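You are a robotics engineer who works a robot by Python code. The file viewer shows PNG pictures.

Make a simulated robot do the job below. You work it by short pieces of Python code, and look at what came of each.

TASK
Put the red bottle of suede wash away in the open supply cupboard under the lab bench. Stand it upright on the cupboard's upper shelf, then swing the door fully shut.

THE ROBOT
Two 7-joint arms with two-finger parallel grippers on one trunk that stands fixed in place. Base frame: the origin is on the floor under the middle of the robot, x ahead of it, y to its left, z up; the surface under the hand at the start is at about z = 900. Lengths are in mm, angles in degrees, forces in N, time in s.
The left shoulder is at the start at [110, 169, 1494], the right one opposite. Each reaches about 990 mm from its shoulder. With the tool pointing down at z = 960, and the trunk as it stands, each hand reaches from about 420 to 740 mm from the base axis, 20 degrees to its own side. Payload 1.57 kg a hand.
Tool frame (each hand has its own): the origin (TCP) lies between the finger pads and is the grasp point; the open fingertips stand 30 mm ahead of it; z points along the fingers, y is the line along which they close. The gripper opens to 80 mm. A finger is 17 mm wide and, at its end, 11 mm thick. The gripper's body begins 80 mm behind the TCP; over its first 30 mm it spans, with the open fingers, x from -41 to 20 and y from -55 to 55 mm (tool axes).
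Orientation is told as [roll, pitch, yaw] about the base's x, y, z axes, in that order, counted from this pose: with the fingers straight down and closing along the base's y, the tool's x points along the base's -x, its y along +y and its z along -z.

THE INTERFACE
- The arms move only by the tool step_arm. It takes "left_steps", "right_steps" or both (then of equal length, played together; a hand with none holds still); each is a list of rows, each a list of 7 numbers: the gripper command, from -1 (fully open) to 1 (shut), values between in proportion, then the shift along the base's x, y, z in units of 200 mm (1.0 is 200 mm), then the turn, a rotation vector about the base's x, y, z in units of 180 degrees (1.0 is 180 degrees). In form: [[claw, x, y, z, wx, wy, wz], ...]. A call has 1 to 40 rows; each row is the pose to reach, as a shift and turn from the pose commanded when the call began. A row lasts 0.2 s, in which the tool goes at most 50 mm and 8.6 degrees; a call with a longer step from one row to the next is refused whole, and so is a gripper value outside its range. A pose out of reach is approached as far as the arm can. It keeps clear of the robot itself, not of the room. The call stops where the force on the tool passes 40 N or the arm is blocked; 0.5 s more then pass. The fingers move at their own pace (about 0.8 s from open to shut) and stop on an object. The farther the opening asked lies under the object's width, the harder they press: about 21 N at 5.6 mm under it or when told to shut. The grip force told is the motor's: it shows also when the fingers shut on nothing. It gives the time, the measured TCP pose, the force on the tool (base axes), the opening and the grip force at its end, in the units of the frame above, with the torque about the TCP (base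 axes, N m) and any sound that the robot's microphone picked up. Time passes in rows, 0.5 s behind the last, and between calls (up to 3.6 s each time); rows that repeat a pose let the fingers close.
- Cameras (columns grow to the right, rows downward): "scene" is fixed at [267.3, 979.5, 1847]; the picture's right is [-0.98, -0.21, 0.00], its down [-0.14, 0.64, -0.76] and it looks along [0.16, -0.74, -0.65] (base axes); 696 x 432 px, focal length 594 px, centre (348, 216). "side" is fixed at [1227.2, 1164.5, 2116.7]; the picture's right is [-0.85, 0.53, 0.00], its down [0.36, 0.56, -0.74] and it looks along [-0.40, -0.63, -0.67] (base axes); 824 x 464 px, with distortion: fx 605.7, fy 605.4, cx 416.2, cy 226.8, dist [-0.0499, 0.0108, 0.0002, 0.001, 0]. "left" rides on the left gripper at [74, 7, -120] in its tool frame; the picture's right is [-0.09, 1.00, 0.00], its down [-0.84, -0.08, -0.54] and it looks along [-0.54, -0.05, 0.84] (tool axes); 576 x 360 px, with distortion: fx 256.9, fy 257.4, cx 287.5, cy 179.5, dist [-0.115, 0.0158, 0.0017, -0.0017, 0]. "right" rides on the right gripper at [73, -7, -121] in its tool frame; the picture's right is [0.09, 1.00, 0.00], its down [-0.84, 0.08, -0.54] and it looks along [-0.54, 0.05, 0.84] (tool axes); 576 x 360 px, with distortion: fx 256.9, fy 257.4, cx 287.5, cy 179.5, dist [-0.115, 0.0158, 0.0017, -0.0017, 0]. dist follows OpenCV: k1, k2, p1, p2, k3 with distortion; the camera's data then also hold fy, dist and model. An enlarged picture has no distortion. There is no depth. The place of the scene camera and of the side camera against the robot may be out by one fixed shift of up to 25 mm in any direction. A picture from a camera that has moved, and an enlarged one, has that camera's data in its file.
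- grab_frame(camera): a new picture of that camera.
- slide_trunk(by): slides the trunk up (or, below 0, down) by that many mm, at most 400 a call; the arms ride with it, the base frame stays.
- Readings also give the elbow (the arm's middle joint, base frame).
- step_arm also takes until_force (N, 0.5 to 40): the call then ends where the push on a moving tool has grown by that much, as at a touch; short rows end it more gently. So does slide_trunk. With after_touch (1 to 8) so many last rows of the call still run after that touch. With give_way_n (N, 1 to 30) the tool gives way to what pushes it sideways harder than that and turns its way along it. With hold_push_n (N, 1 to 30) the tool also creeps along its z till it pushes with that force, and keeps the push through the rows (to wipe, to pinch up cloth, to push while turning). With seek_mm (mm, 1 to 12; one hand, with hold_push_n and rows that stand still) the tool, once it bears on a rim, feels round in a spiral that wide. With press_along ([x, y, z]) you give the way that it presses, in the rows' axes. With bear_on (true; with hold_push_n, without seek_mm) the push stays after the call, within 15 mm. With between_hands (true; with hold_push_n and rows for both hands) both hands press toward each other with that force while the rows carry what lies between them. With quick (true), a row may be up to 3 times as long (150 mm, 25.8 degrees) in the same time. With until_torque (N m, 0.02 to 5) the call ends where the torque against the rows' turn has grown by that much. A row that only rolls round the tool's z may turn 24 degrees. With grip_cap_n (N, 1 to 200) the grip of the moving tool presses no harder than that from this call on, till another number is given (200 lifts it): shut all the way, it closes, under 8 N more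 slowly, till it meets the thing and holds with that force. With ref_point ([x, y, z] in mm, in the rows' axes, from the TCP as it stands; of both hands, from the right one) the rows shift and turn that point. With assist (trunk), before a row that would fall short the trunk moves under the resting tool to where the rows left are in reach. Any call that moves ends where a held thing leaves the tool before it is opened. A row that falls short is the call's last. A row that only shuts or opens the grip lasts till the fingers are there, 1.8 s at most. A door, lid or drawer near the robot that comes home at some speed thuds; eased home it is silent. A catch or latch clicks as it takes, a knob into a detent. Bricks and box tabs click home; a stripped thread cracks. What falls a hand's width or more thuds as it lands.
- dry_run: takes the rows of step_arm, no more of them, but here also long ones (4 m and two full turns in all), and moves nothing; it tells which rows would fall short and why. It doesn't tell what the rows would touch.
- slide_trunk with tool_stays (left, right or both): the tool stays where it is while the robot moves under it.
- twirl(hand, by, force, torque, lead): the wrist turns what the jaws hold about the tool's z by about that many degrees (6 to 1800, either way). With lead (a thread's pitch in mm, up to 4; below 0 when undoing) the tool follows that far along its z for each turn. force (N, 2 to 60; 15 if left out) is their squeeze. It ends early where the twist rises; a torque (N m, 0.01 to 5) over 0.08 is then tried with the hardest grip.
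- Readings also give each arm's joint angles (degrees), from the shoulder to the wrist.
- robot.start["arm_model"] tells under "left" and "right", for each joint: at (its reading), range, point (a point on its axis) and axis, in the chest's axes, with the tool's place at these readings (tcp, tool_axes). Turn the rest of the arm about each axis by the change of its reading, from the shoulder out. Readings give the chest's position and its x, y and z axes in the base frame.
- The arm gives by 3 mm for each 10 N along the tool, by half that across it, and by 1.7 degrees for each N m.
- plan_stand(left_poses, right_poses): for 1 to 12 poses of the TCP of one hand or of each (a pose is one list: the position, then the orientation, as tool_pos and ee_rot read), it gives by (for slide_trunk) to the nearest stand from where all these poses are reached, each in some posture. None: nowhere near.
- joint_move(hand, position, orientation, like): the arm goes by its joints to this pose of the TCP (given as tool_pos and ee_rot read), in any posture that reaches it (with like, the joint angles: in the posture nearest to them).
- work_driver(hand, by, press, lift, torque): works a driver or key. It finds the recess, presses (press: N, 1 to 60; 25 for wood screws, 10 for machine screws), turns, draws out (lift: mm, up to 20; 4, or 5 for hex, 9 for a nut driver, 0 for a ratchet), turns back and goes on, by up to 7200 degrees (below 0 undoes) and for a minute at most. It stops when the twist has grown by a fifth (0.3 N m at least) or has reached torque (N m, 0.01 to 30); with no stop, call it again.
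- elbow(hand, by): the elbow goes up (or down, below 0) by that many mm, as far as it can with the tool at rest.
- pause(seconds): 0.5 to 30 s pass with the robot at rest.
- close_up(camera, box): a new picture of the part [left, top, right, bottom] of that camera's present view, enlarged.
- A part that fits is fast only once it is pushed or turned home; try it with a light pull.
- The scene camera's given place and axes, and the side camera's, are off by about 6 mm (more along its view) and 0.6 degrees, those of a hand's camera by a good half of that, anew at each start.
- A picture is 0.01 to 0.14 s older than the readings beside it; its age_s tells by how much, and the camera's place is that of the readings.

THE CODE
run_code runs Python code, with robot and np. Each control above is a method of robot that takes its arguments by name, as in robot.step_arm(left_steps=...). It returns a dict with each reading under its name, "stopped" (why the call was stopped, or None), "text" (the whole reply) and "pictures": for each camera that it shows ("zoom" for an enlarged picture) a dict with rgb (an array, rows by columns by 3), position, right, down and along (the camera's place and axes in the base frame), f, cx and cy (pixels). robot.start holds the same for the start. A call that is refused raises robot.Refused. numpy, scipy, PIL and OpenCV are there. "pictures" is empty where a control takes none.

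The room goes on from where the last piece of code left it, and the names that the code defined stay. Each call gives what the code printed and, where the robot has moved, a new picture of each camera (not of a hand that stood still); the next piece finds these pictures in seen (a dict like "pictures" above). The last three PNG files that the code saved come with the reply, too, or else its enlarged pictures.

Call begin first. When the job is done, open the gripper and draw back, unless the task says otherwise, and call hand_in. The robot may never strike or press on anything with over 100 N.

Request:
begin()

```text
The code runs in /workdir/runs/start0.
t: 0.0
left_tool_pos: [702.7, 116.1, 1156.3]
left_ee_rot: [0.0, 0.0, 0.1]
left_wrist_force: [-0.3, 0.8, 0.3]
left_torque: [0.0, 0.0, 0.0]
left_gripper_width: 80.2
left_finger_force: 0.0
left_joint angles: [24.8, 32.8, -19.8, 3.3, 5.7, -36.6, 16.4]
left_elbow: [510.9, 172.4, 1399.8]
right_tool_pos: [628.1, -339.3, 1229.5]
right_ee_rot: [0.0, 0.0, 0.1]
right_wrist_force: [-0.6, -0.1, 0.9]
right_torque: [0.01, 0.02, -0.04]
right_gripper_width: 79.9
right_finger_force: 0.1
right_joint angles: [66.7, 36.5, -30.0, 5.1, 19.3, -39.6, 1.6]
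right_elbow: [428.7, -344.3, 1446.0]
trunk travel left (down, up): [-807.0, 83.0]
chest position: [3.8, -1.4, 1408.6]
chest axes: [[1.0, 0.0, -0.0034], [0.0, 1.0, 0.0006], [0.0034, -0.0006, 1.0]]
at 0 s; pictures: scene, right, left, side
```

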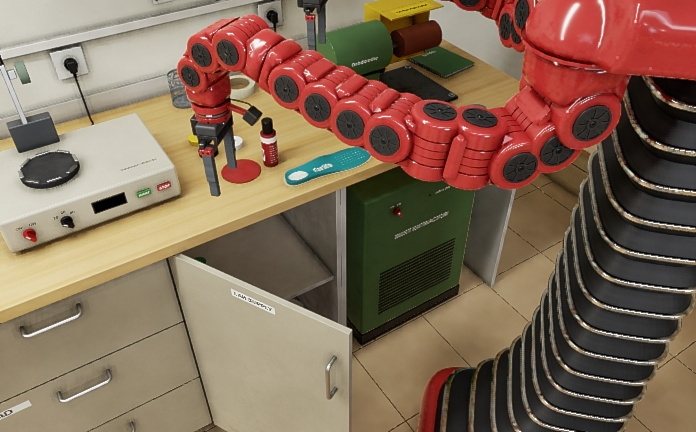

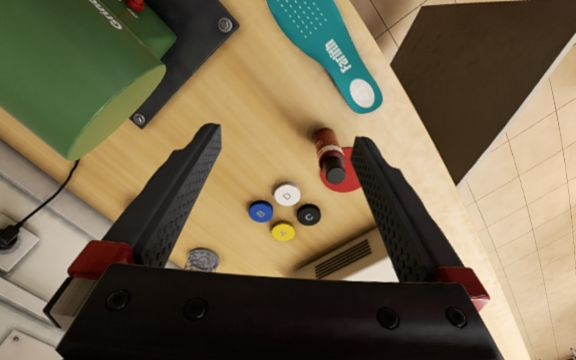

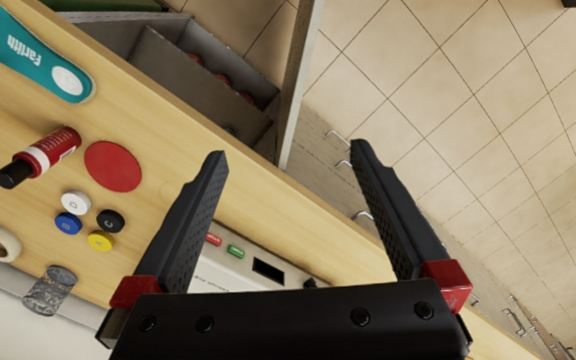

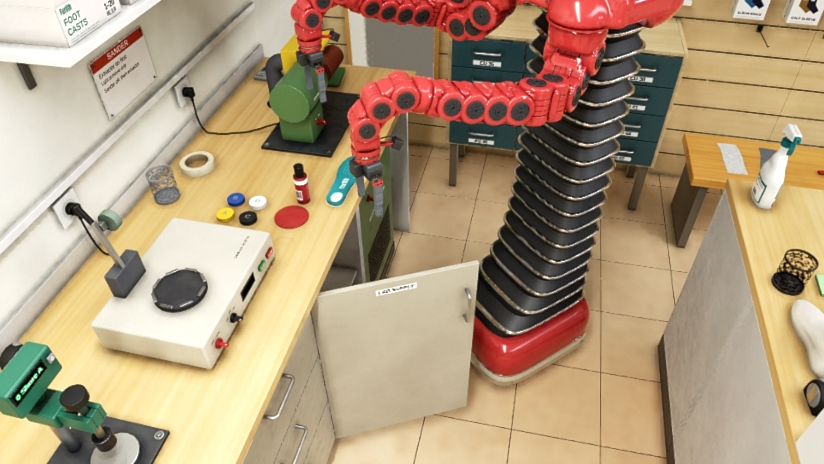

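```python
import numpy as np, cv2, json
from PIL import Image
s=robot.start
print(s.keys())
for k,v in s['pictures'].items():
    print(k,{a:(b if a!='rgb' else b.shape) for a,b in v.items()})
print(json.dumps(s['arm_model'],default=str))
r=robot.close_up(camera='scene',box=[150,180,400,432])
r=robot.close_up(camera='scene',box=[210,100,320,190])
r=robot.close_up(camera='left',box=[100,0,340,180])
print(r['text'])
```

```text
dict_keys(['stopped', 'text', 't', 'left_tool_pos', 'left_ee_rot', 'left_wrist_force', 'left_torque', 'left_gripper_width', 'left_finger_force', 'left_joint angles', 'left_elbow', 'right_tool_pos', 'right_ee_rot', 'right_wrist_force', 'right_torque', 'right_gripper_width', 'right_finger_force', 'right_joint angles', 'right_elbow', 'trunk travel left (down, up)', 'chest position', 'chest axes', 'pictures', 'arm_model'])
scene {'position': array([ 267.3,  979.5, 1847. ]), 'right': array([-0.9768, -0.214 ,  0.    ]), 'down': array([-0.1395,  0.6366, -0.7585]), 'along': array([ 0.1623, -0.7409, -0.6517]), 'f': 593.5, 'cx': 348.0, 'cy': 216.0, 'age_s': 0.032, 'rgb': (432, 696, 3)}
right {'position': array([ 553.9, -346.2, 1349.5]), 'right': array([-0.0909,  0.9958, -0.0011]), 'down': array([0.838 , 0.0772, 0.5401]), 'along': array([ 0.5379,  0.0482, -0.8416]), 'f': 256.9, 'cx': 287.5, 'cy': 179.5, 'fy': 257.4, 'dist': array([-0.115 ,  0.0158,  0.0017, -0.0017,  0.    ]), 'model': 'radial', 'age_s': 0.039, 'rgb': (360, 576, 3)}
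left {'position': array([ 631.1,  122.8, 1277.8]), 'right': array([9.190e-02, 9.958e-01, 7.000e-04]), 'down': array([ 0.8363, -0.0776,  0.5427]), 'along': array([ 0.5405, -0.0493, -0.8399]), 'f': 256.9, 'cx': 287.5, 'cy': 179.5, 'fy': 257.4, 'dist': array([-0.115 ,  0.0158,  0.0017, -0.0017,  0.    ]), 'model': 'radial', 'age_s': 0.033, 'rgb': (360, 576, 3)}
side {'position': array([1227.2, 1164.5, 2116.7]), 'right': array([-0.8454,  0.5342,  0.    ]), 'down': array([ 0.357 ,  0.565 , -0.7438]), 'along': array([-0.3974, -0.6288, -0.6684]), 'f': 605.7, 'cx': 416.2, 'cy': 226.8, 'fy': 605.4, 'dist': array([-0.0499,  0.0108,  0.0002,  0.001 ,  0.    ]), 'model': 'radial', 'age_s': 0.036, 'rgb': (464, 824, 3)}
{"left": {"at": [24.78, 32.83, -19.78, 3.34, 5.73, -36.56, 16.44], "range": [[-141.0, 141.0], [-24.0, 37.0], [-36.0, 36.0], [-17.0, 37.0], [-164.0, 164.0], [-39.0, 39.0], [-172.0, 172.0]], "point": [[104.9, 170.3, 85.8], [181.4, 205.3, -71.1], [289.9, 233.9, -54.2], [506.7, 173.5, -7.5], [558.6, 158.2, 12.2], [693.9, 118.4, -31.6], [694.2, 118.3, -91.6]], "axis": [[-0.0034, 0.0006, 1.0], [1.2573, -2.7238, 0.006], [-0.2749, -0.1225, 1.9772], [-0.9934, -3.8563, -0.377], [-0.9012, 0.2656, -0.3424], [-0.8477, -2.8777, -0.0012], [-0.0057, 0.0013, 1.0]], "slides": [false, false, false, false, false, false, false], "tcp": [695.1, 118.1, -246.6], "tool_axes": [[-1.0, -0.0005, -0.0057], [-0.0005, 1.0, -0.0013], [0.0057, -0.0013, -1.0]]}, "right": {"at": [66.67, 36.51, -30.04, 5.11, 19.34, -39.63, 1.58], "range": [[-141.0, 141.0], [-24.0, 37.0], [-36.0, 36.0], [-17.0, 37.0], [-164.0, 164.0], [-39.0, 39.0], [-172.0, 172.0]], "point": [[104.9, -168.4, 86.0], [140.8, -250.5, -61.9], [207.2, -332.1, -25.7], [426.0, -342.7, 41.7], [476.3, -341.3, 69.8], [617.4, -337.4, 41.9], [617.8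, -337.5, -18.1]], "axis": [[0.0034, -0.0006, -1.0], [-2.7546, -1.1882, -0.0086], [0.271, -0.6147, -1.8838], [-0.542, -3.7899, 1.1587], [0.8724, 0.0245, 0.4882], [0.0831, -2.9988, 0.0018], [0.006, -0.0004, -1.0]], "slides": [false, false, false, false, false, false, false], "tcp": [618.7, -337.5, -173.1], "tool_axes": [[-1.0, -0.0002, -0.006], [-0.0002, 1.0, -0.0004], [0.006, -0.0004, -1.0]]}}
1.74 times; it has an f, cx and cy of its own
at 0 s; pictures: 002_zoom.png, 003_zoom.png, 004_zoom.png
```

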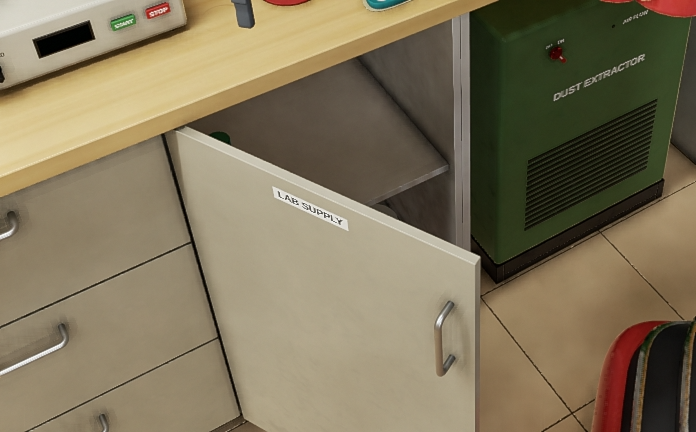

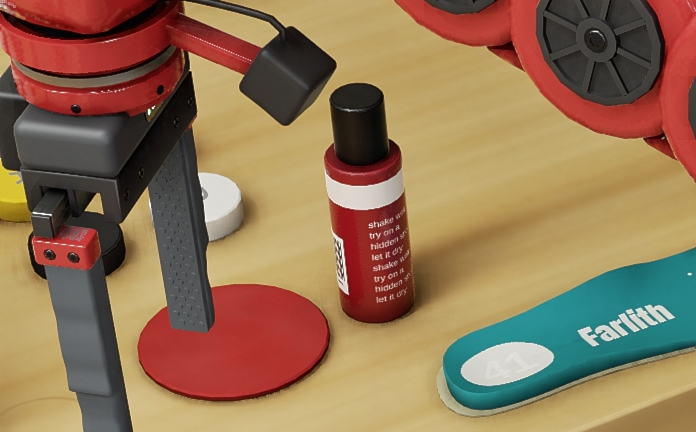

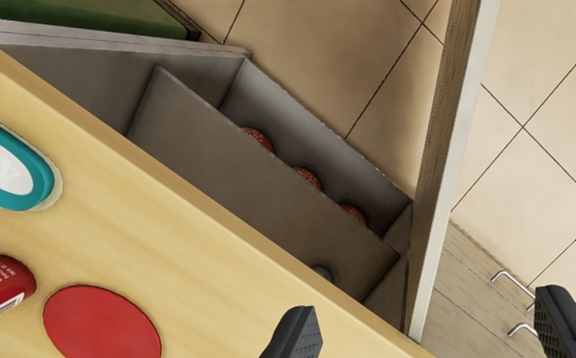

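```python
from scipy.spatial.transform import Rotation as Rot
np.set_printoptions(precision=1,suppress=True)
def K(c): return np.array([[c['f'],0,c['cx']],[0,c.get('fy',c['f']),c['cy']],[0,0,1.]])
def ray(c,u,v):
    if c.get('dist') is not None and np.any(c['dist']):
        x,y=cv2.undistortPointsIter(np.array([[[u,v]]],float),K(c),np.array(c['dist'],float),None,None,(3,100,1e-9))[0,0]
    else:
        x=(u-c['cx'])/c['f'];y=(v-c['cy'])/c.get('fy',c['f'])
    d=x*np.array(c['right'])+y*np.array(c['down'])+np.array(c['along'])
    return np.array(c['position'],float),d/np.linalg.norm(d)
def onz(c,u,v,z):
    p,d=ray(c,u,v);return p+d*(z-p[2])/d[2]
def onplane(c,u,v,p0,n):
    p,d=ray(c,u,v);return p+d*np.dot(np.array(p0)-p,n)/np.dot(d,n)
def proj(c,P):
    P=np.atleast_2d(np.array(P,float))-c['position']
    Q=np.stack([P@c['right'],P@c['down'],P@c['along']],1)
    dist=np.array(c['dist'],float) if c.get('dist') is not None else np.zeros(5)
    return cv2.projectPoints(Q,np.zeros(3),np.zeros(3),K(c),dist)[0][:,0]
def tri(*obs):
    A=np.zeros((3,3));b=np.zeros(3);rs=[]
    for c,u,v in obs:
        p,d=ray(c,u,v);M=np.eye(3)-np.outer(d,d);A+=M;b+=M@p;rs.append((p,M))
    X=np.linalg.solve(A,b)
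    return X,[round(float(np.linalg.norm(M@(X-p))),1) for p,M in rs]
S0=robot.start['pictures']
def zoom(cam,box):
    return robot.close_up(camera=cam,box=box)['pictures']['zoom']
zA=zoom('side',[280,240,520,450])
zB=zoom('side',[260,150,380,240])
zC=zoom('right',[270,100,390,210])
for z in (zA,zB,zC): print({a:(b if a!='rgb' else b.shape) for a,b in z.items()})
```

```text
{'position': array([1227.2, 1164.5, 2116.7]), 'right': array([-0.8,  0.5,  0. ]), 'down': array([ 0.4,  0.6, -0.7]), 'along': array([-0.4, -0.6, -0.7]), 'f': 1312.8, 'cx': 447.7, 'cy': -28.7, 'age_s': 0.036, 'rgb': (460, 824, 3)}
{'position': array([1227.2, 1164.5, 2116.7]), 'right': array([-0.8,  0.5,  0. ]), 'down': array([ 0.4,  0.6, -0.7]), 'along': array([-0.4, -0.6, -0.7]), 'f': 3076.9, 'cx': 902.5, 'cy': 392.3, 'age_s': 0.036, 'rgb': (460, 824, 3)}
{'position': array([ 553.9, -346.2, 1349.5]), 'right': array([-0.1,  1. , -0. ]), 'down': array([0.8, 0.1, 0.5]), 'along': array([ 0.5,  0. , -0.8]), 'f': 813.8, 'cx': 147.9, 'cy': 260.0, 'age_s': 0.039, 'rgb': (358, 576, 3)}
at 0 s; pictures: 005_zoom.png, 006_zoom.png, 007_zoom.png
```

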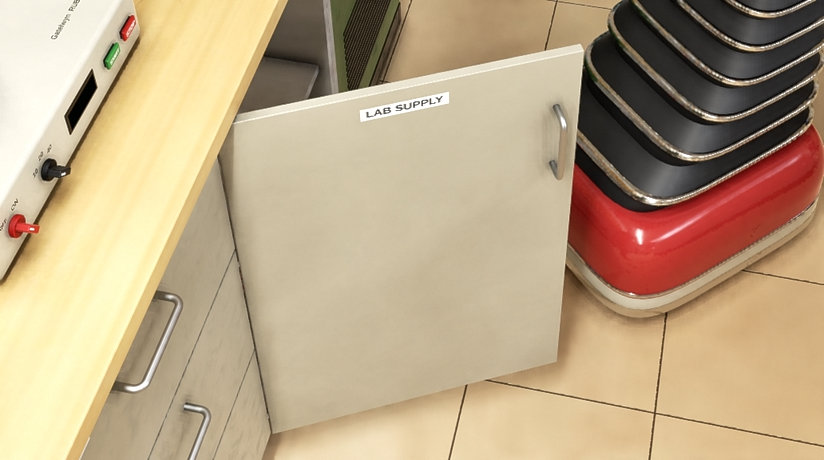

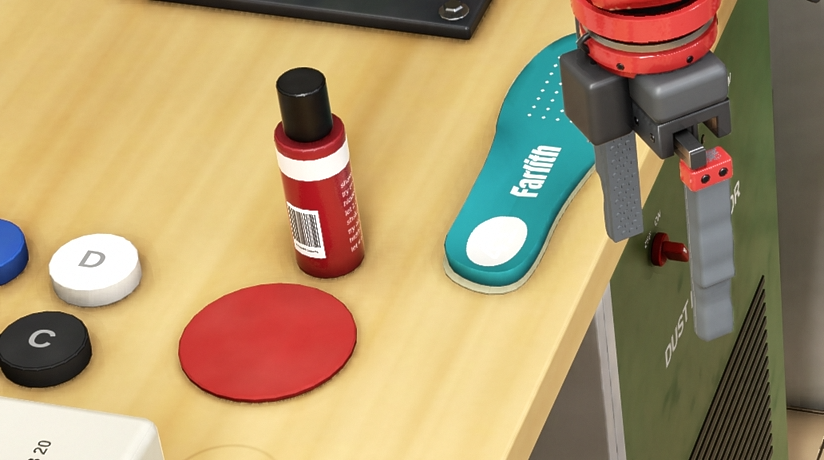

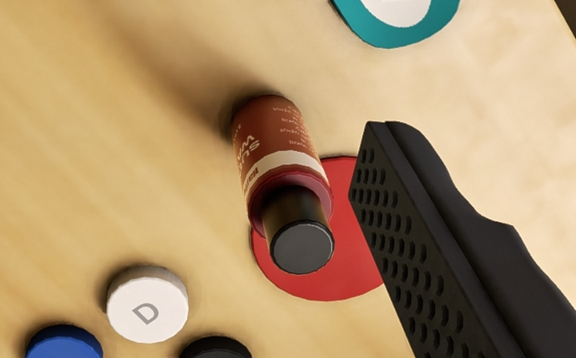

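```python
zD=zoom('scene',[150,180,400,432])
zE=zoom('scene',[210,100,320,190])
zF=zoom('left',[100,0,340,180])
sc,sd,L,R=S0['scene'],S0['side'],S0['left'],S0['right']
print('cap top',tri((zE,356,96),(zB,301,82),(zC,302,247)))
print('cap top',tri((zC,302,247),(L,5,179)))
print('red disc',tri((zE,234,340),(zB,268,342),(L,113,166)))
print('white D',tri((zB,95,259),(zC,146,312),(L,76,202)))
print('door top free outer corner',tri((zD,476,264),(zA,583,50)))
print('door top hinge outer corner',tri((zD,176,131),(zA,234,123),(zF,420,342)))
print('door bottom hinge', tri((zD,243,417),(zA,272,433)))
print('shelf front right corner',tri((zD,448,166),(zA,318,66),(zF,158,66)))
print('handle top',tri((zD,449,306),(zA,556,108)),tri((zD,450,359),(zA,553,163)))
for c,pts in ((sc,[(0,322),(170,257),(345,187)]),(sd,[(243,463),(315,305),(358,210)]),(L,[(40,0),(240,143),(380,240)]),(R,[(348,0),(456,186)])):
    print([onz(c,u,v,900) for u,v in pts])
```

```text
cap top (array([ 744.5, -259.8, 1043. ]), [7.2, 3.6, 6.7])
cap top (array([ 748.1, -258. , 1032.3]), [4.3, 4.3])
red disc (array([ 810.2, -193.3,  920.1]), [1.5, 4.3, 4.1])
white D (array([ 872.3, -316.9,  919.8]), [7.7, 3.5, 8.9])
door top free outer corner (array([426.3, 234.1, 881.1]), [4.2, 4.2])
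door top hinge outer corner (array([870.4,  98.3, 876.6]), [4.6, 3.1, 2.0])
door bottom hinge (array([890.2, 101.9, 141.5]), [2.4, 2.4])
shelf front right corner (array([ 587.5, -261.1,  503.7]), [5.2, 5.2, 5.1])
handle top (array([461.3, 231.6, 785.4]), [4.7, 4.7]) (array([461. , 234.7, 673.1]), [4.7, 4.7])
[array([1121.6,  375.9,  900. ]), array([866.7, 128.5, 900. ]), array([ 535.5, -208.3,  900. ])]
[array([1212.5,  455.7,  900. ]), array([893.8, 138. , 900. ]), array([ 614.8, -142.6,  900. ])]
[array([ 552.6, -206.9,  900. ]), array([797.5,  30.8, 900. ]), array([1043.9,  282.1,  900. ])]
[array([ 512.8, -258.5,  900. ]), array([823.3,  56.2, 900. ])]
at 0 s; pictures: 008_zoom.png, 009_zoom.png, 010_zoom.png
```

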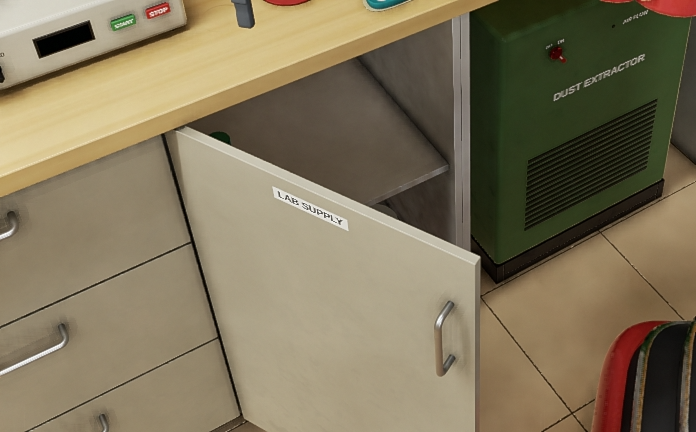

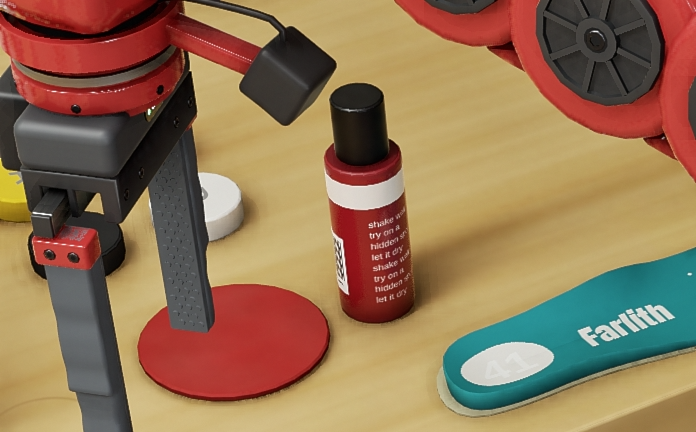

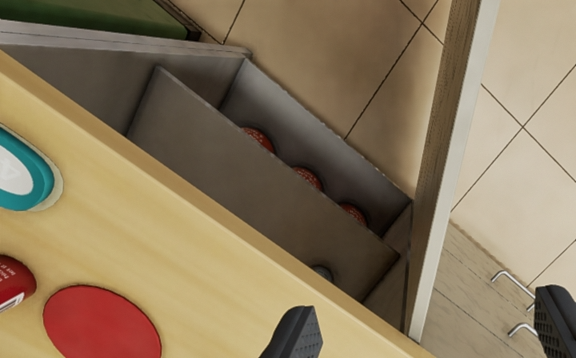

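```python
R0=np.diag([-1.,1,-1])
def Rof(rpy): return Rot.from_euler('xyz',rpy,degrees=True).as_matrix()@R0
def rpyof(Rm): return Rot.from_matrix(Rm@R0).as_euler('xyz',degrees=True)
E=np.array([1,1,0])/2**.5; N=np.array([1,-1,0])/2**.5; Z=np.array([0,0,1.])
def W(a,b,z): return a*E+b*N+z*Z
def B(p): p=np.array(p); return np.stack([p@E,p@N,p@Z],-1)
AM=robot.start['arm_model']
st=dict(robot.start)
def upd(r):
    for k,v in r.items():
        if k not in('pictures','text'): st[k]=v
    return r
def fk(h,q,chest=None,cax=None):
    m=AM[h];Rm=np.eye(3);t=np.zeros(3);pts=[]
    for i in range(7):
        ax=np.array(m['axis'][i]);p=np.array(m['point'][i])
        pts.append(Rm@p+t)
        Ri=Rot.from_rotvec(ax*np.radians(q[i]-m['at'][i])).as_matrix()
        t=t+Rm@(p-Ri@p);Rm=Rm@Ri
    pts.append(Rm@np.array(m['tcp'])+t)
    Rt=Rm@np.array(m['tool_axes']).T
    chest=np.array(st['chest position'] if chest is None else chest)
    C=np.array(st['chest axes'] if cax is None else cax).T
    return np.array(pts)@C.T+chest,C@Rt
for h in('left','right'):
    P,Rt=fk(h,st[h+'_joint angles']);print(P,rpyof(Rt))
grip={'left':-1,'right':-1}
def rows_to(h,wps,g=None,vmax=35,wmax=6,hold=0,start=None):
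    p0=np.array(st[h+'_tool_pos']);Ra=Rof(st[h+'_ee_rot'])
    g=grip[h] if g is None else g
    rows=[];pc,Rc=p0,Ra
    for p,rpy in wps:
        p=pc if p is None else np.array(p,float);Rn=Rc if rpy is None else Rof(rpy)
        rv=Rot.from_matrix(Rn@Rc.T).as_rotvec()
        n=max(1,int(np.ceil(max(np.linalg.norm(p-pc)/vmax,np.degrees(np.linalg.norm(rv))/wmax))))
        for i in range(1,n+1):
            pi=pc+(p-pc)*i/n;Ri=Rot.from_rotvec(rv*i/n).as_matrix()@Rc
            rows.append([g,*((pi-p0)/200),*(Rot.from_matrix(Ri@Ra.T).as_rotvec()/np.pi)])
        pc,Rc=p,Rn
    rows+= [rows[-1]]*hold
    return [[float(x) for x in r] for r in rows]
def show(h=None):
    for k in([h] if h else['left','right']):
        print(k,'pos',np.array(st[k+'_tool_pos']),'abz',B(st[k+'_tool_pos']),'rot',st[k+'_ee_rot'],'F',st[k+'_wrist_force'],'T',st[k+'_torque'],'w',st[k+'_gripper_width'],st[k+'_finger_force'],'\n   q',st[k+'_joint angles'],'elbow abz',B(st[k+'_elbow']))
    print('chest',st['chest position'],'stopped',st['stopped'],'t',st['t'])
def go(h,wps,g=None,vmax=35,wmax=6,hold=1,**kw):
    if g is not None: grip[h]=g
    r=upd(robot.step_arm(**{h+'_steps':rows_to(h,wps,g,vmax,wmax,hold)},**kw))
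    show(h)
    if r['stopped'] or 'sound' in r['text'] or 'short' in r['text']: print(r['text'])
    return r
def dry(h,wps,vmax=35,wmax=6):
    r=robot.dry_run(**{h+'_steps':rows_to(h,wps,None,vmax,wmax)});print(r['text']);return r
r=dry('left',[([520,90,1080],[0,0,-45])])
print(r.keys())
```

```text
[[ 109.   168.8 1494.1]
 [ 184.9  204.  1337. ]
 [ 293.5  232.6 1353.4]
 [ 510.5  172.1 1399. ]
 [ 562.6  156.8 1418.3]
 [ 697.5  117.1 1373.5]
 [ 697.3  117.1 1313.5]
 [ 696.7  117.2 1158.5]] [ 0.   0.2 -0. ]
[[ 109.  -169.9 1494.1]
 [ 144.3 -251.9 1346.1]
 [ 210.8 -333.6 1381.9]
 [ 429.8 -344.6 1448.6]
 [ 480.2 -343.4 1476.5]
 [ 621.2 -339.8 1448.1]
 [ 621.5 -339.9 1388.1]
 [ 622.1 -339.7 1233.1]] [ 0.  -0.2 -0.1]
left hand would fall short: row 3, 4, 5, 6, 7, 8 (row 3: joint 3, 6 at its end (1 is at the shoulder); short by 8.0 mm and 2.0 degrees; no clear posture reaches the last pose from here; it does with the tool turned by [11.0, -11.0, 0.0] degrees about the base axes; with assist the robot looks for a place from which the rows are in reach)
dict_keys(['stopped', 'text', 'left hand would fall short', 'pictures'])
at 0 s; pictures: scene, side
```

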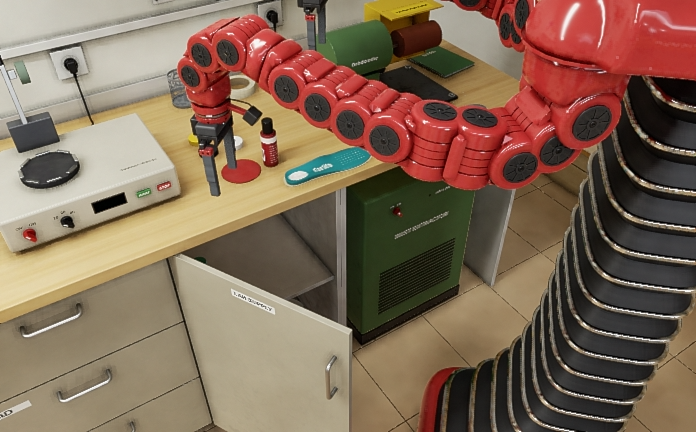

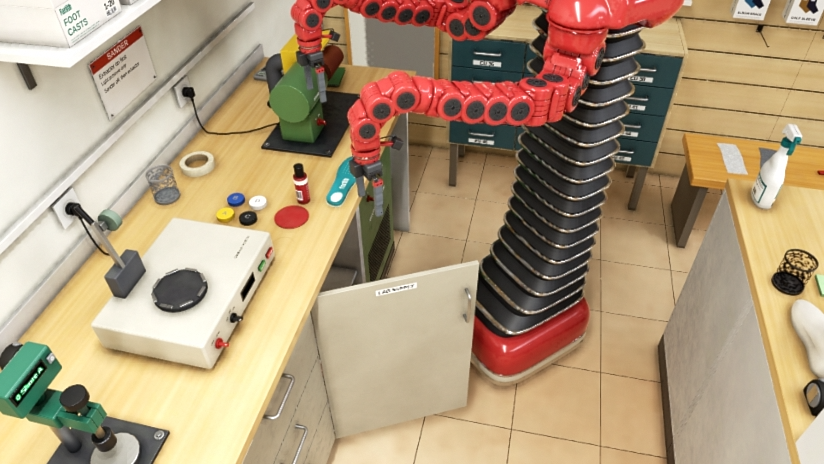

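```python
from scipy.optimize import least_squares
def ik(h,p,rpy,q0,chest=None,w=0.02):
    rg=np.array(AM[h]['range']);Rt=Rof(rpy);mult=np.linalg.norm(AM[h]['axis'],axis=1)
    q0=np.clip(q0,rg[:,0]+.6,rg[:,1]-.6)
    def f(q):
        P,Rm=fk(h,q,chest)
        return np.r_[P[-1]-p,Rot.from_matrix(Rm@Rt.T).as_rotvec()*300,w*(q-q0)*mult]
    r=least_squares(f,q0,bounds=(rg[:,0]+.5,rg[:,1]-.5),max_nfev=60)
    return r.x,np.linalg.norm(r.fun[:6])
for p,rpy in [([600,40,1080],[0,0,-45]),([580,60,1020],[0,0,-45]),([560,60,1000],[0,-10,-45]),([620,60,1000],[0,-10,-45])]:
    print(p,B(p),ik('left',p,rpy,st['left_joint angles']));dry('left',[(p,rpy)])
```

```text
[600, 40, 1080] [ 452.5  396.  1080. ] (array([ 36.2,  34.1, -35.5,  -2. ,  11.6, -28.7, -11.5]), np.float64(0.01821787363391109))
left hand would fall short: row 6, 7, 8 (row 6: joint 3, 6 at its end (1 is at the shoulder); short by 9.0 mm and 3.0 degrees; no clear posture reaches the last pose from here; it does with the tool turned by [-11.0, 11.0, 0.0] degrees about the base axes; with assist the robot looks for a place from which the rows are in reach)
[580, 60, 1020] [ 452.5  367.7 1020. ] (array([ 36.1,  31.8, -35.5,  -5. ,   5.4, -23.9, -11.9]), np.float64(0.019546324193359027))
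left hand would fall short: row 5, 6, 7, 8 (row 5: joint 3, 6 at its end (1 is at the shoulder); short by 13.0 mm and 3.0 degrees; the last pose is in reach with the trunk moved by 50.0 mm; with assist the robot looks for a place from which the rows are in reach)
[560, 60, 1000] [ 438.4  353.6 1000. ] (array([ 35.9,  33.3, -35.5, -10.3,  16. , -14.4, -20.2]), np.float64(0.03068807256770247))
left hand would fall short: row 3, 4, 5, 6, 7, 8 (row 3: joint 3, 6 at its end (1 is at the shoulder); short by 3.0 mm and 1.0 degrees; another posture of the arm reaches the last pose; with assist the robot looks for a place from which the rows are in reach)
[620, 60, 1000] [ 480.8  396.  1000. ] (array([ 40.8,  28.2, -35.5,  -3. ,  -2.6, -22.2, -14.5]), np.float64(0.016042944165600787))
every row is in reach
at 0 s; pictures: scene, side
```

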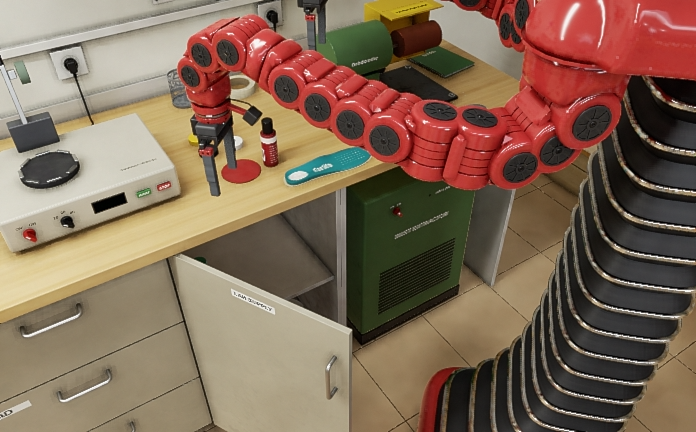

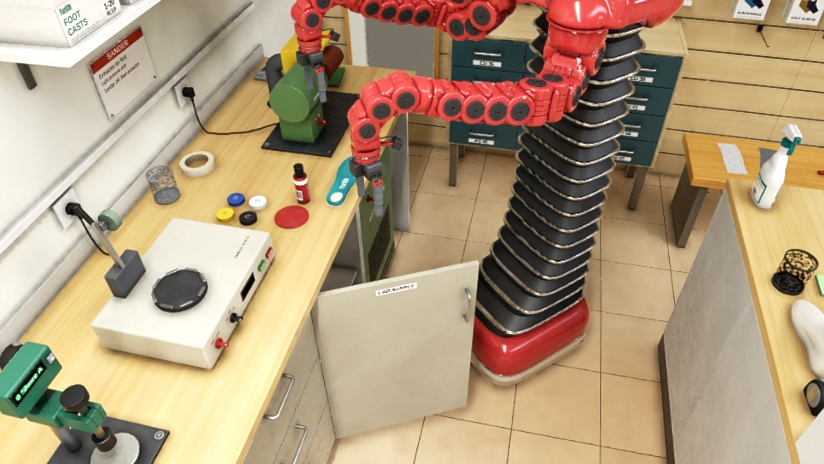

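```python
r=go('left',[([620,60,1000],[0,-10,-45])])
V1=r['pictures'];print(V1.keys())
P,Rt=fk('left',st['left_joint angles']);print(P,rpyof(Rt))
z1=zoom('left',[150,90,420,280])
```

```text
left pos [ 617.3   63.2 1001.9] abz [ 481.2  391.8 1001.9] rot [-0.2, -9.8, -45.1] F [0.5, 0.3, 0.8] T [-0.01, -0.05, 0.01] w 80.2 0.0 
   q [27.1, 11.4, -35.8, 18.3, -53.5, -37.2, -50.8] elbow abz [ 333.7  225.5 1214.7]
chest [4.5, -1.6, 1404.1] stopped None t 3.5
dict_keys([])
[[ 109.7  168.6 1489.7]
 [ 184.2  206.8 1332.6]
 [ 249.1  218.1 1240.2]
 [ 399.1   50.8 1191.7]
 [ 449.5   58.8 1218.4]
 [ 594.9   68.2 1194.4]
 [ 602.1   60.7 1135.3]
 [ 620.7   41.5  982.7]] [ -0.1  -9.9 -45.4]
at 4 s; pictures: scene, left, side, 019_zoom.png
```

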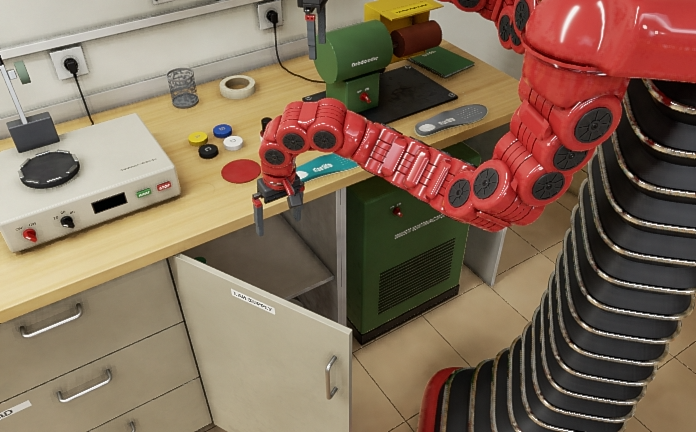

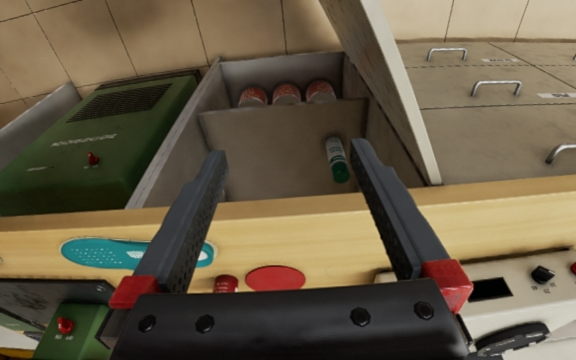

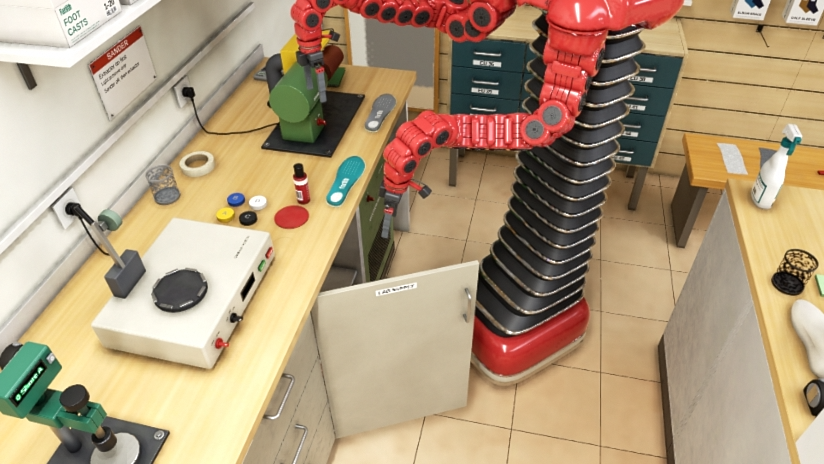

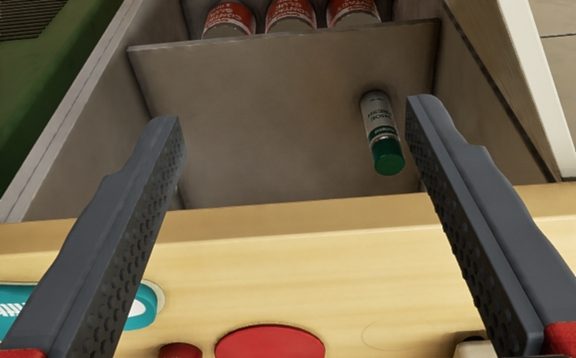

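```python
V1=dict(seen);L1=V1['left']
LOG=[('left',robot.start['left_joint angles'],robot.start['left_tool_pos'],robot.start['left_ee_rot'],robot.start['chest position'],robot.start['chest axes'],robot.start['left_elbow']),('right',robot.start['right_joint angles'],robot.start['right_tool_pos'],robot.start['right_ee_rot'],robot.start['chest position'],robot.start['chest axes'],robot.start['right_elbow'])]
def log(h): LOG.append((h,st[h+'_joint angles'],st[h+'_tool_pos'],st[h+'_ee_rot'],st['chest position'],st['chest axes'],st[h+'_elbow']))
log('left')
def T(name,*o):
    X,e=tri(*o);print(name,X,'abz',B(X),e);return X
T('shelf FR',(z1,127,47),(zF,158,66))
T('shelf FR',(z1,127,47),(zF,158,66),(zD,448,166),(zA,318,66))
T('shelf FL',(z1,441,19),(zF,400,256))
T('door top hinge outer',(L1,441,184),(zF,420,342))
T('floor FR',(L1,220,61),(zF,247,57))
T('floor FL',(L1,344,52),(zF,413,201))
T('red disc',(L1,275,279),(L,113,166))
T('can top',(z1,389,163),(zD,219,137))
print('can base',B(onz(z1,375,100,500)))
for u,v in[(0,224),(288,208),(575,184)]: print('bench lower edge',B(onplane(z1,u,v,W(0,540,0),N)))
for u,v in[(0,258),(288,241),(575,216)]: print('bench upper edge',B(onz(z1,u,v,900)))
z2=zoom('left',[300,0,480,200])
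z3=zoom('scene',[220,90,380,250])
```

```text
shelf FR [ 587.8 -290.1  448.8] abz [210.5 620.7 448.8] [2.6, 2.6]
shelf FR [ 586.5 -260.5  502.8] abz [230.5 598.9 502.8] [4.2, 6.2, 3.8, 5.8]
shelf FL [928.1  48.  450.4] abz [690.2 622.3 450.4] [0.7, 0.7]
door top hinge outer [878.8  92.5 860.6] abz [686.8 556.  860.6] [2.8, 2.8]
floor FR [ 568.1 -286.    31.6] abz [199.5 603.9  31.6] [4.0, 4.0]
floor FL [917.4  63.8  74.4] abz [693.8 603.6  74.4] [3.2, 3.2]
red disc [ 816.3 -207.9  899.2] abz [430.2 724.2 899.2] [1.2, 1.2]
can top [ 936.3 -105.5  642.1] abz [587.4 736.7 642.1] [5.0, 5.0]
can base [586.9 723.9 500. ]
bench lower edge [250.9 540.  881.3]
bench lower edge [466.  540.  886.4]
bench lower edge [664.5 540.  883.5]
bench upper edge [250.7 556.5 900. ]
bench upper edge [463.9 559.9 900. ]
bench upper edge [661.5 554.2 900. ]
at 4 s; pictures: 021_zoom.png, 022_zoom.png
```

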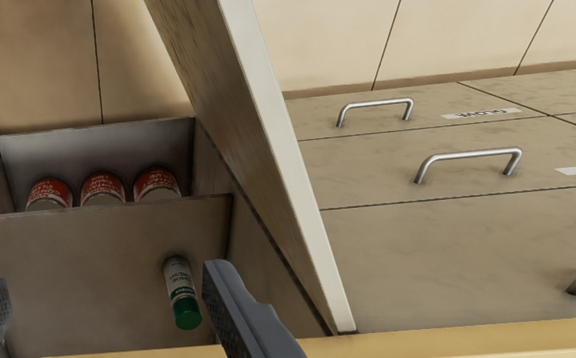

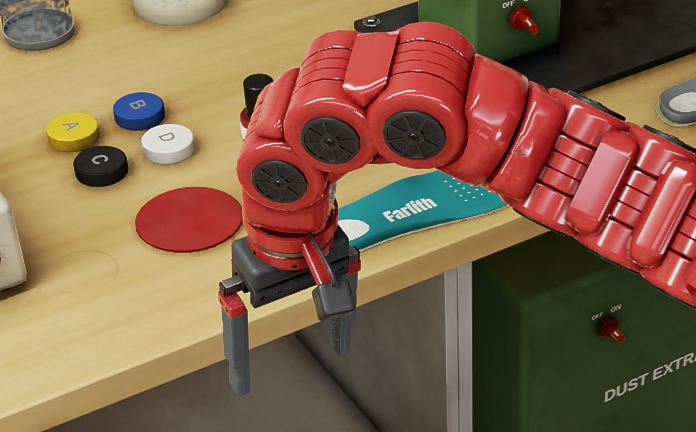

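```python
z4=zoom('side',[350,170,450,250])
z5=zoom('side',[280,50,370,120])
z6=zoom('scene',[270,0,360,70])
def tips(pos,rot,w):
    Rm=Rof(rot);return [np.array(pos)+Rm@np.array([0,s*(w/2+5.5),30]) for s in(1,-1)]
tl0=tips(robot.start['left_tool_pos'],robot.start['left_ee_rot'],80.2)
tl1=tips(st['left_tool_pos'],st['left_ee_rot'],80.2)
tr0=tips(robot.start['right_tool_pos'],robot.start['right_ee_rot'],80.2)
print('zE',proj(zE,tl0),'zB',proj(zB,tl0),'z3',proj(z3,tl1),'z4',proj(z4,tl1),'z5',proj(z5,tr0),'z6',proj(z6,tr0),'L',proj(L,tl0),'R',proj(R,tr0),'z1',proj(z1,tl1),'zC',proj(zC,tr0),sep='\n')
```

```text
zE
[[124.6 470.6]
 [204.6 339.1]]
zB
[[713.5 357. ]
 [624.  256.7]]
z3
[[245.5 395.5]
 [344.8 355.1]]
z4
[[322.1 410.3]
 [369.8 287.5]]
z5
[[401.9 364.6]
 [316.1 278.9]]
z6
[[346.2 382. ]
 [403.1 282.5]]
L
[[357.4 140.1]
 [218.6 152. ]]
R
[[356.4 157.1]
 [217.6 145.8]]
z1
[[418.5 102.6]
 [166.1 124. ]]
zC
[[368.5 188.3]
 [-75.6 152.3]]
at 4 s; pictures: 023_zoom.png, 024_zoom.png, 025_zoom.png
```

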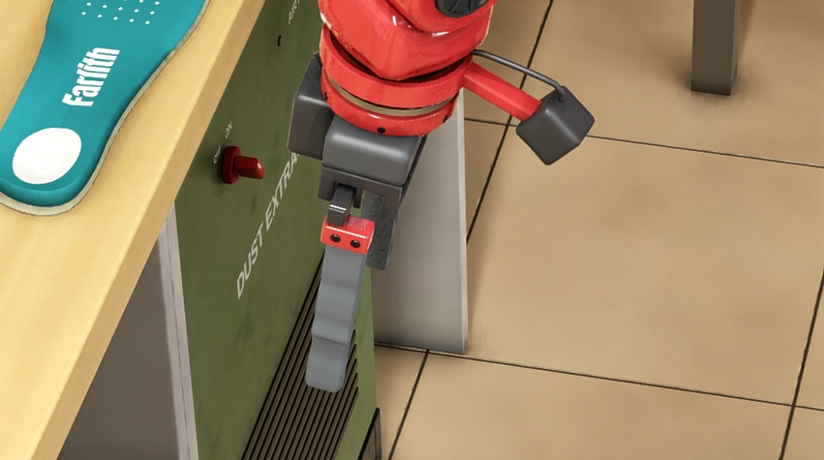

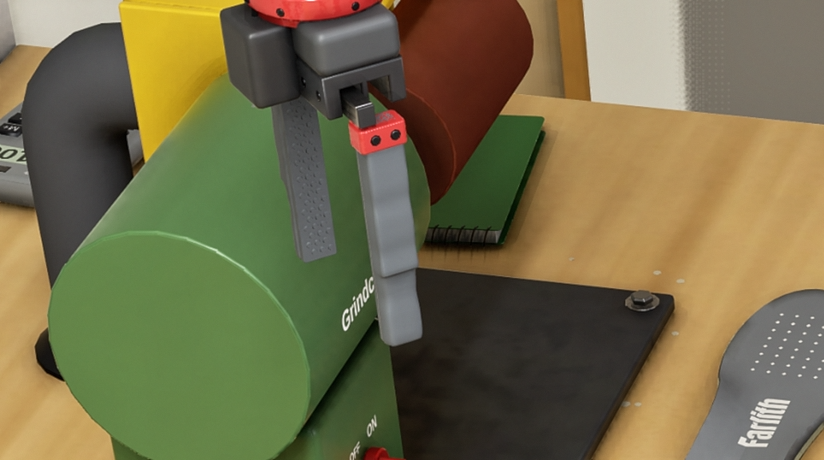

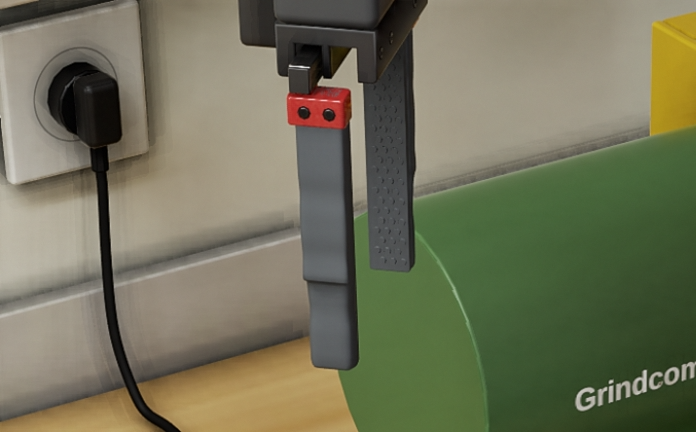

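```python
def corr(c,x):
    Rc=np.stack([c['right'],c['down'],c['along']],1).astype(float)
    u,_,vt=np.linalg.svd(Rc);Rc=u@vt
    Rn=Rc@Rot.from_rotvec(np.radians(x[3:6])).as_matrix()
    d=dict(c);d['position']=np.array(c['position'])+Rc@x[:3];d['right'],d['down'],d['along']=Rn.T
    return d
def tp(rd,h,v): return np.array(rd[h+'_tool_pos'])+Rof(rd[h+'_ee_rot'])@np.array(v,float)
s0=robot.start;s1=dict(st)
known=[('scene',zE,192,330,tp(s0,'left',[0,-40,30])),('side',zB,714,338,tp(s0,'left',[0,48,30])),('side',zB,625,239,tp(s0,'left',[0,-40,30])),
('scene',z3,240,393,tp(s1,'left',[0,48,30])),('scene',z3,343,354,tp(s1,'left',[2,-40,30])),('side',z4,324,391,tp(s1,'left',[0,48,30])),('side',z4,376,268,tp(s1,'left',[0,-40,30])),
('side',z5,403,345,tp(s0,'right',[0,48,30])),('side',z5,318,259,tp(s0,'right',[0,-40,30])),('scene',z6,334,369,tp(s0,'right',[0,48,30])),('scene',z6,391,270,tp(s0,'right',[0,-40,30])),
('left',z1,178,116,tp(s1,'left',[8.5,-40,30])),('left',z1,407,97,tp(s1,'left',[8.5,40,30])),
('right',zC,367,122,tp(s0,'right',[8.5,40,30])),('right',R,220,124,tp(s0,'right',[8.5,-40,30]))]
pts={'cap':[('scene',zE,356,96),('side',zB,301,82),('right',zC,302,247),('scene',z3,257,79)],
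'disc':[('scene',zE,234,340),('side',zB,268,342),('left',L,113,166),('left',L1,275,279)],
'D':[('side',zB,95,259),('right',zC,146,312),('left',L,76,202),('scene',z3,167,136)],
'A':[('scene',z3,73,126),('left',L,99,241),('right',R,283,232)],
'shelfFR':[('left',z1,127,47),('left',zF,158,66),('scene',zD,448,166),('side',zA,318,66)],
'shelfFL':[('left',z1,441,19),('left',zF,400,256)],
'doorTH':[('scene',zD,176,131),('side',zA,234,123),('left',zF,420,342),('left',z2,357,333)],
'doorTF':[('scene',zD,476,264),('side',zA,583,50)],
'doorBH':[('scene',zD,243,417),('side',zA,272,433)],
'hT':[('scene',zD,449,306),('side',zA,556,108)],'hB':[('scene',zD,450,359),('side',zA,553,163)],
'can':[('left',z2,188,318),('scene',zD,219,138)],
'sw':[('scene',z3,619,335),('side',z4,259,168),('left',L1,93,157)],
'floorFR':[('left',L1,220,61),('left',zF,247,57)],'floorFL':[('left',z2,194,118),('left',zF,413,201)]}
cams=['scene','side','left','right']
def BA():
    names=list(pts);X0=np.array([tri(*[o[1:] for o in pts[n]])[0] for n in names])
    def f(x):
        cx=dict(zip(cams,x[:24].reshape(4,6)));sh=x[24:27];X=x[27:].reshape(-1,3);res=[]
        def cc(n,c):
            d=corr(c,cx[n])
            if n in('scene','side'): d['position']=d['position']+sh
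            return d
        for n,c,u,v,P in known: res+=list((proj(cc(n,c),P)[0]-[u,v])/c['f']/(0.0012 if n in('scene','side') else 0.005))
        for nm,P in zip(names,X):
            for n,c,u,v in pts[nm]: res+=list((proj(cc(n,c),P)[0]-[u,v])/c['f']/(0.001 if n in('scene','side') else 0.003))
        for n in cams: res+=list(cx[n]/(np.array([4,4,8,.4,.4,.4]) if n in('scene','side') else np.array([3,3,5,.3,.3,.3])))
        res+=list(sh/14)
        return np.array(res)
    r=least_squares(f,np.r_[np.zeros(27),X0.ravel()],loss='soft_l1')
    print(r.cost,np.abs(r.fun).max());print(np.round(r.x[:24].reshape(4,6),2).tolist(),r.x[24:27])
    for n,P in zip(names,r.x[27:].reshape(-1,3)): print(n,P,'abz',B(P))
    return dict(zip(cams,r.x[:24].reshape(4,6))),r.x[24:27],dict(zip(names,r.x[27:].reshape(-1,3)))
CX,SH,PT=BA()
def cc(n,c):
    d=corr(c,CX[n])
    if n in('scene','side'): d['position']=d['position']+SH
    return d
```

```text
29.7226448934875 3.6876564651127706
[[-2.92, -1.43, 7.11, -0.27, 0.4, -0.03], [4.25, 0.03, 0.21, -0.38, -0.15, 0.32], [-0.33, -4.58, -3.22, -0.03, -0.16, -0.01], [0.23, 3.36, 12.48, -0.06, 0.02, 0.01]] [2.9 2.5 1.2]
cap [ 747.3 -259.9 1034.7] abz [ 344.6  712.3 1034.7]
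disc [ 812.4 -208.6  898.6] abz [426.9 722.  898.6]
D [ 875.5 -317.9  914.8] abz [394.3 843.8 914.8]
A [ 978.4 -317.9  915.1] abz [467.  916.6 915.1]
shelfFR [ 583.3 -281.   466.8] abz [213.7 611.2 466.8]
shelfFL [925.3  48.1 445. ] abz [688.3 620.3 445. ]
doorTH [873.3  94.2 861.9] abz [684.1 550.9 861.9]
doorTF [425.8 229.2 862.1] abz [463.1 139.  862.1]
doorBH [897.2  84.   91.2] abz [693.8 575.   91.2]
hT [460.8 225.5 763.2] abz [485.3 166.4 763.2]
hB [460.3 227.3 646.7] abz [486.2 164.7 646.7]
can [ 929.5 -101.9  639.3] abz [585.1 729.3 639.3]
sw [ 406.1 -462.6  609.5] abz [-40.  614.3 609.5]
floorFR [ 561.8 -305.4  -21.8] abz [181.3 613.3 -21.8]
floorFL [921.7  58.9  35.6] abz [693.3 610.1  35.6]
at 4 s; pictures: none, as the robot has not moved
```

```python
def rx(a):
    c,s=np.cos(a),np.sin(a);return np.array([[1,0,0],[0,c,-s],[0,s,c]])
def ry(a):
    c,s=np.cos(a),np.sin(a);return np.array([[c,0,s],[0,1,0],[-s,0,c]])
def rz(a):
    c,s=np.cos(a),np.sin(a);return np.array([[c,-s,0],[s,c,0],[0,0,1]])
GRP=[0,1,1,1,2,2,3,3,3,3,4,5,5,5,6]
def chain(h,q,par):
    # local frame: x along the arm, y left, z up
    sg=1 if h=='left' else -1;q=np.radians(q)
    p=np.array(AM[h]['point'][0]);Rm=rz(sg*q[0])@ry(np.pi/2);P=[p]
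    p=p+Rm@np.array([0,0,par[15]])
    for i in range(1,15):
        p=p+Rm[:,0]*par[i-1];P.append(p);j=GRP[i]
        if j in(1,3,5): Rm=Rm@ry(-q[j])
        elif j==2: Rm=Rm@rz(sg*q[j])
        else: Rm=Rm@rx(-sg*q[j])
    P.append(p+Rm[:,0]*par[14])
    return np.array(P),Rm
for h in('left','right'):
    P,Rm=chain(h,AM[h]['at'],np.ones(16)*60);print(np.round(Rm.T@np.array(AM[h]['tool_axes']).T,3).tolist())
par0=np.array([90,80,70,60,60,60,60,60,60,40,60,60,60,40,155,0.])
def fitres(par):
    res=[]
    for h in('left','right'):
        P,Rm=chain(h,AM[h]['at'],par);g=np.array(GRP)
        for j in range(7): res+=list(P[:15][g==j].mean(0)-AM[h]['point'][j])
        res+=list(P[-1]-AM[h]['tcp'])
    for h,q,pos,rot,ch,ca,el in LOG:
        P,Rm=chain(h,q,par);P=P@np.array(ca)+ch
        res+=list((P[-1]-pos)*.3)+list((P[6:10].mean(0)-el)*.3)
    return np.r_[res,(par-par0)*.03]
r=least_squares(fitres,par0);PAR=r.x;print(PAR,r.fun[:-16].reshape(-1,3))
```

```text
[[0.003, 0.001, 1.0], [-0.0, 1.0, -0.001], [-1.0, -0.0, 0.003]]
[[0.003, 0.0, 1.0], [-0.0, 1.0, -0.0], [-1.0, -0.0, 0.003]]
[ 140.2   35.4  -62.    93.6   65.9  152.8   21.5   44.5   88.   -27.8
 -106.7  471.4 -359.3  214.3  154.8   88.7] [[  0.    0.    0. ]
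 [ -1.4  -0.3   5.4]
 [-21.7  -0.5  14. ]
 [ -3.    7.2   3.4]
 [  6.8   5.   -1. ]
 [ -4.8   8.4  12.1]
 [  2.4   6.3   4.7]
 [  1.9   6.4   4.8]
 [  0.    0.    0. ]
 [ -3.    5.9  -5.2]
 [-21.6  18.2   2. ]
 [ -7.9  -4.7 -10. ]
 [  3.9  -8.1 -15.8]
 [  1.7  -8.1  -5.4]
 [  3.   -8.   -4.5]
 [  2.5  -8.   -4.3]
 [ -1.2   2.2   2.1]
 [ -1.    2.1   0.8]
 [ -1.1  -2.5  -0.2]
 [ -2.1  -1.5  -2.2]
 [  5.4 -11.3  -1.5]
 [  3.7  -2.9   1. ]]
at 4 s; pictures: none, as the robot has not moved
```

```python
import itertools
best=[]
for sel in itertools.product([1,2,3],[4,5],[6,7,8,9],[11,12,13]):
    idx=[0,sel[0],sel[1],sel[2],10,sel[3],14,15]
    def fr(par):
        res=[]
        for h in('left','right'):
            P,Rm=chain(h,AM[h]['at'],par)
            res+=list((P[idx]-np.r_[AM[h]['point'],[AM[h]['tcp']]]).ravel())
        for h,q,pos,rot,ch,ca,el in LOG:
            P,Rm=chain(h,q,par);P=P@np.array(ca)+ch
            res+=list((P[-1]-pos)*.3)+list((P[sel[2]]-el)*.3)
        return np.r_[res,(par-par0)*.01]
    f0=fr(par0);J=np.stack([fr(par0+np.eye(16)[i])-f0 for i in range(16)],1)
    x=par0-np.linalg.lstsq(J,f0,rcond=None)[0];best.append((np.sum(fr(x)**2),sel,x,fr(x)))
best.sort(key=lambda t:t[0])
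for b in best[:5]: print(b[:3])
PAR=best[0][2];print(best[0][3][:-16].reshape(-1,3)[-6:]/.3)
```

```text
(np.float64(13.848317213676713), (3, 5, 9, 13), array([ 89.8,  50.1,  59.8,  57.4,  58. ,  50.6,  66.1,  53.6,  59.8,
        57.7,  51.8,  63.1,  53.6,  60. , 155.4,   2.4]))
(np.float64(18.96163022719975), (3, 5, 8, 13), array([ 86.9,  53.6,  59.8,  57.5,  57.9,  79.1, -49.5, 200.3,   0.9,
        57. ,  54.4,  59.2,  56. ,  60. , 155.3,   0.4]))
(np.float64(30.872444230272798), (3, 5, 9, 12), array([ 99.5,  36. ,  65.5,  58.1,  57.3,  57.2,  62.7,  41.5,  69.1,
        57.7,  -1.3, 146.7,   0.9,  59.6, 155.3,   5.1]))
(np.float64(37.654849307380964), (3, 5, 8, 12), array([ 96.4,  39.8,  65.5,  58.3,  57.1,  88.4, -65.7, 207.6,  -3. ,
        60.8,  -1.4, 146.8,   0.9,  59.7, 155.3,   3. ]))
(np.float64(83.62551378931511), (3, 5, 7, 13), array([  76. ,   70.1,   52.3,   58.2,   57.1, -109.8,  338.3,   69.8,
       -162.1,  151.3,   57.7,   53.4,   60.8,   60. ,  155.3,   -1.9]))
[[-6.2  1.2  1.2]
 [-0.3 -0.1 -1.5]
 [-6.2 -0.3  3.5]
 [ 1.  -0.3  2.6]
 [-1.2  1.6  3. ]
 [ 0.3 -2.4  1. ]]
at 4 s; pictures: none, as the robot has not moved
```

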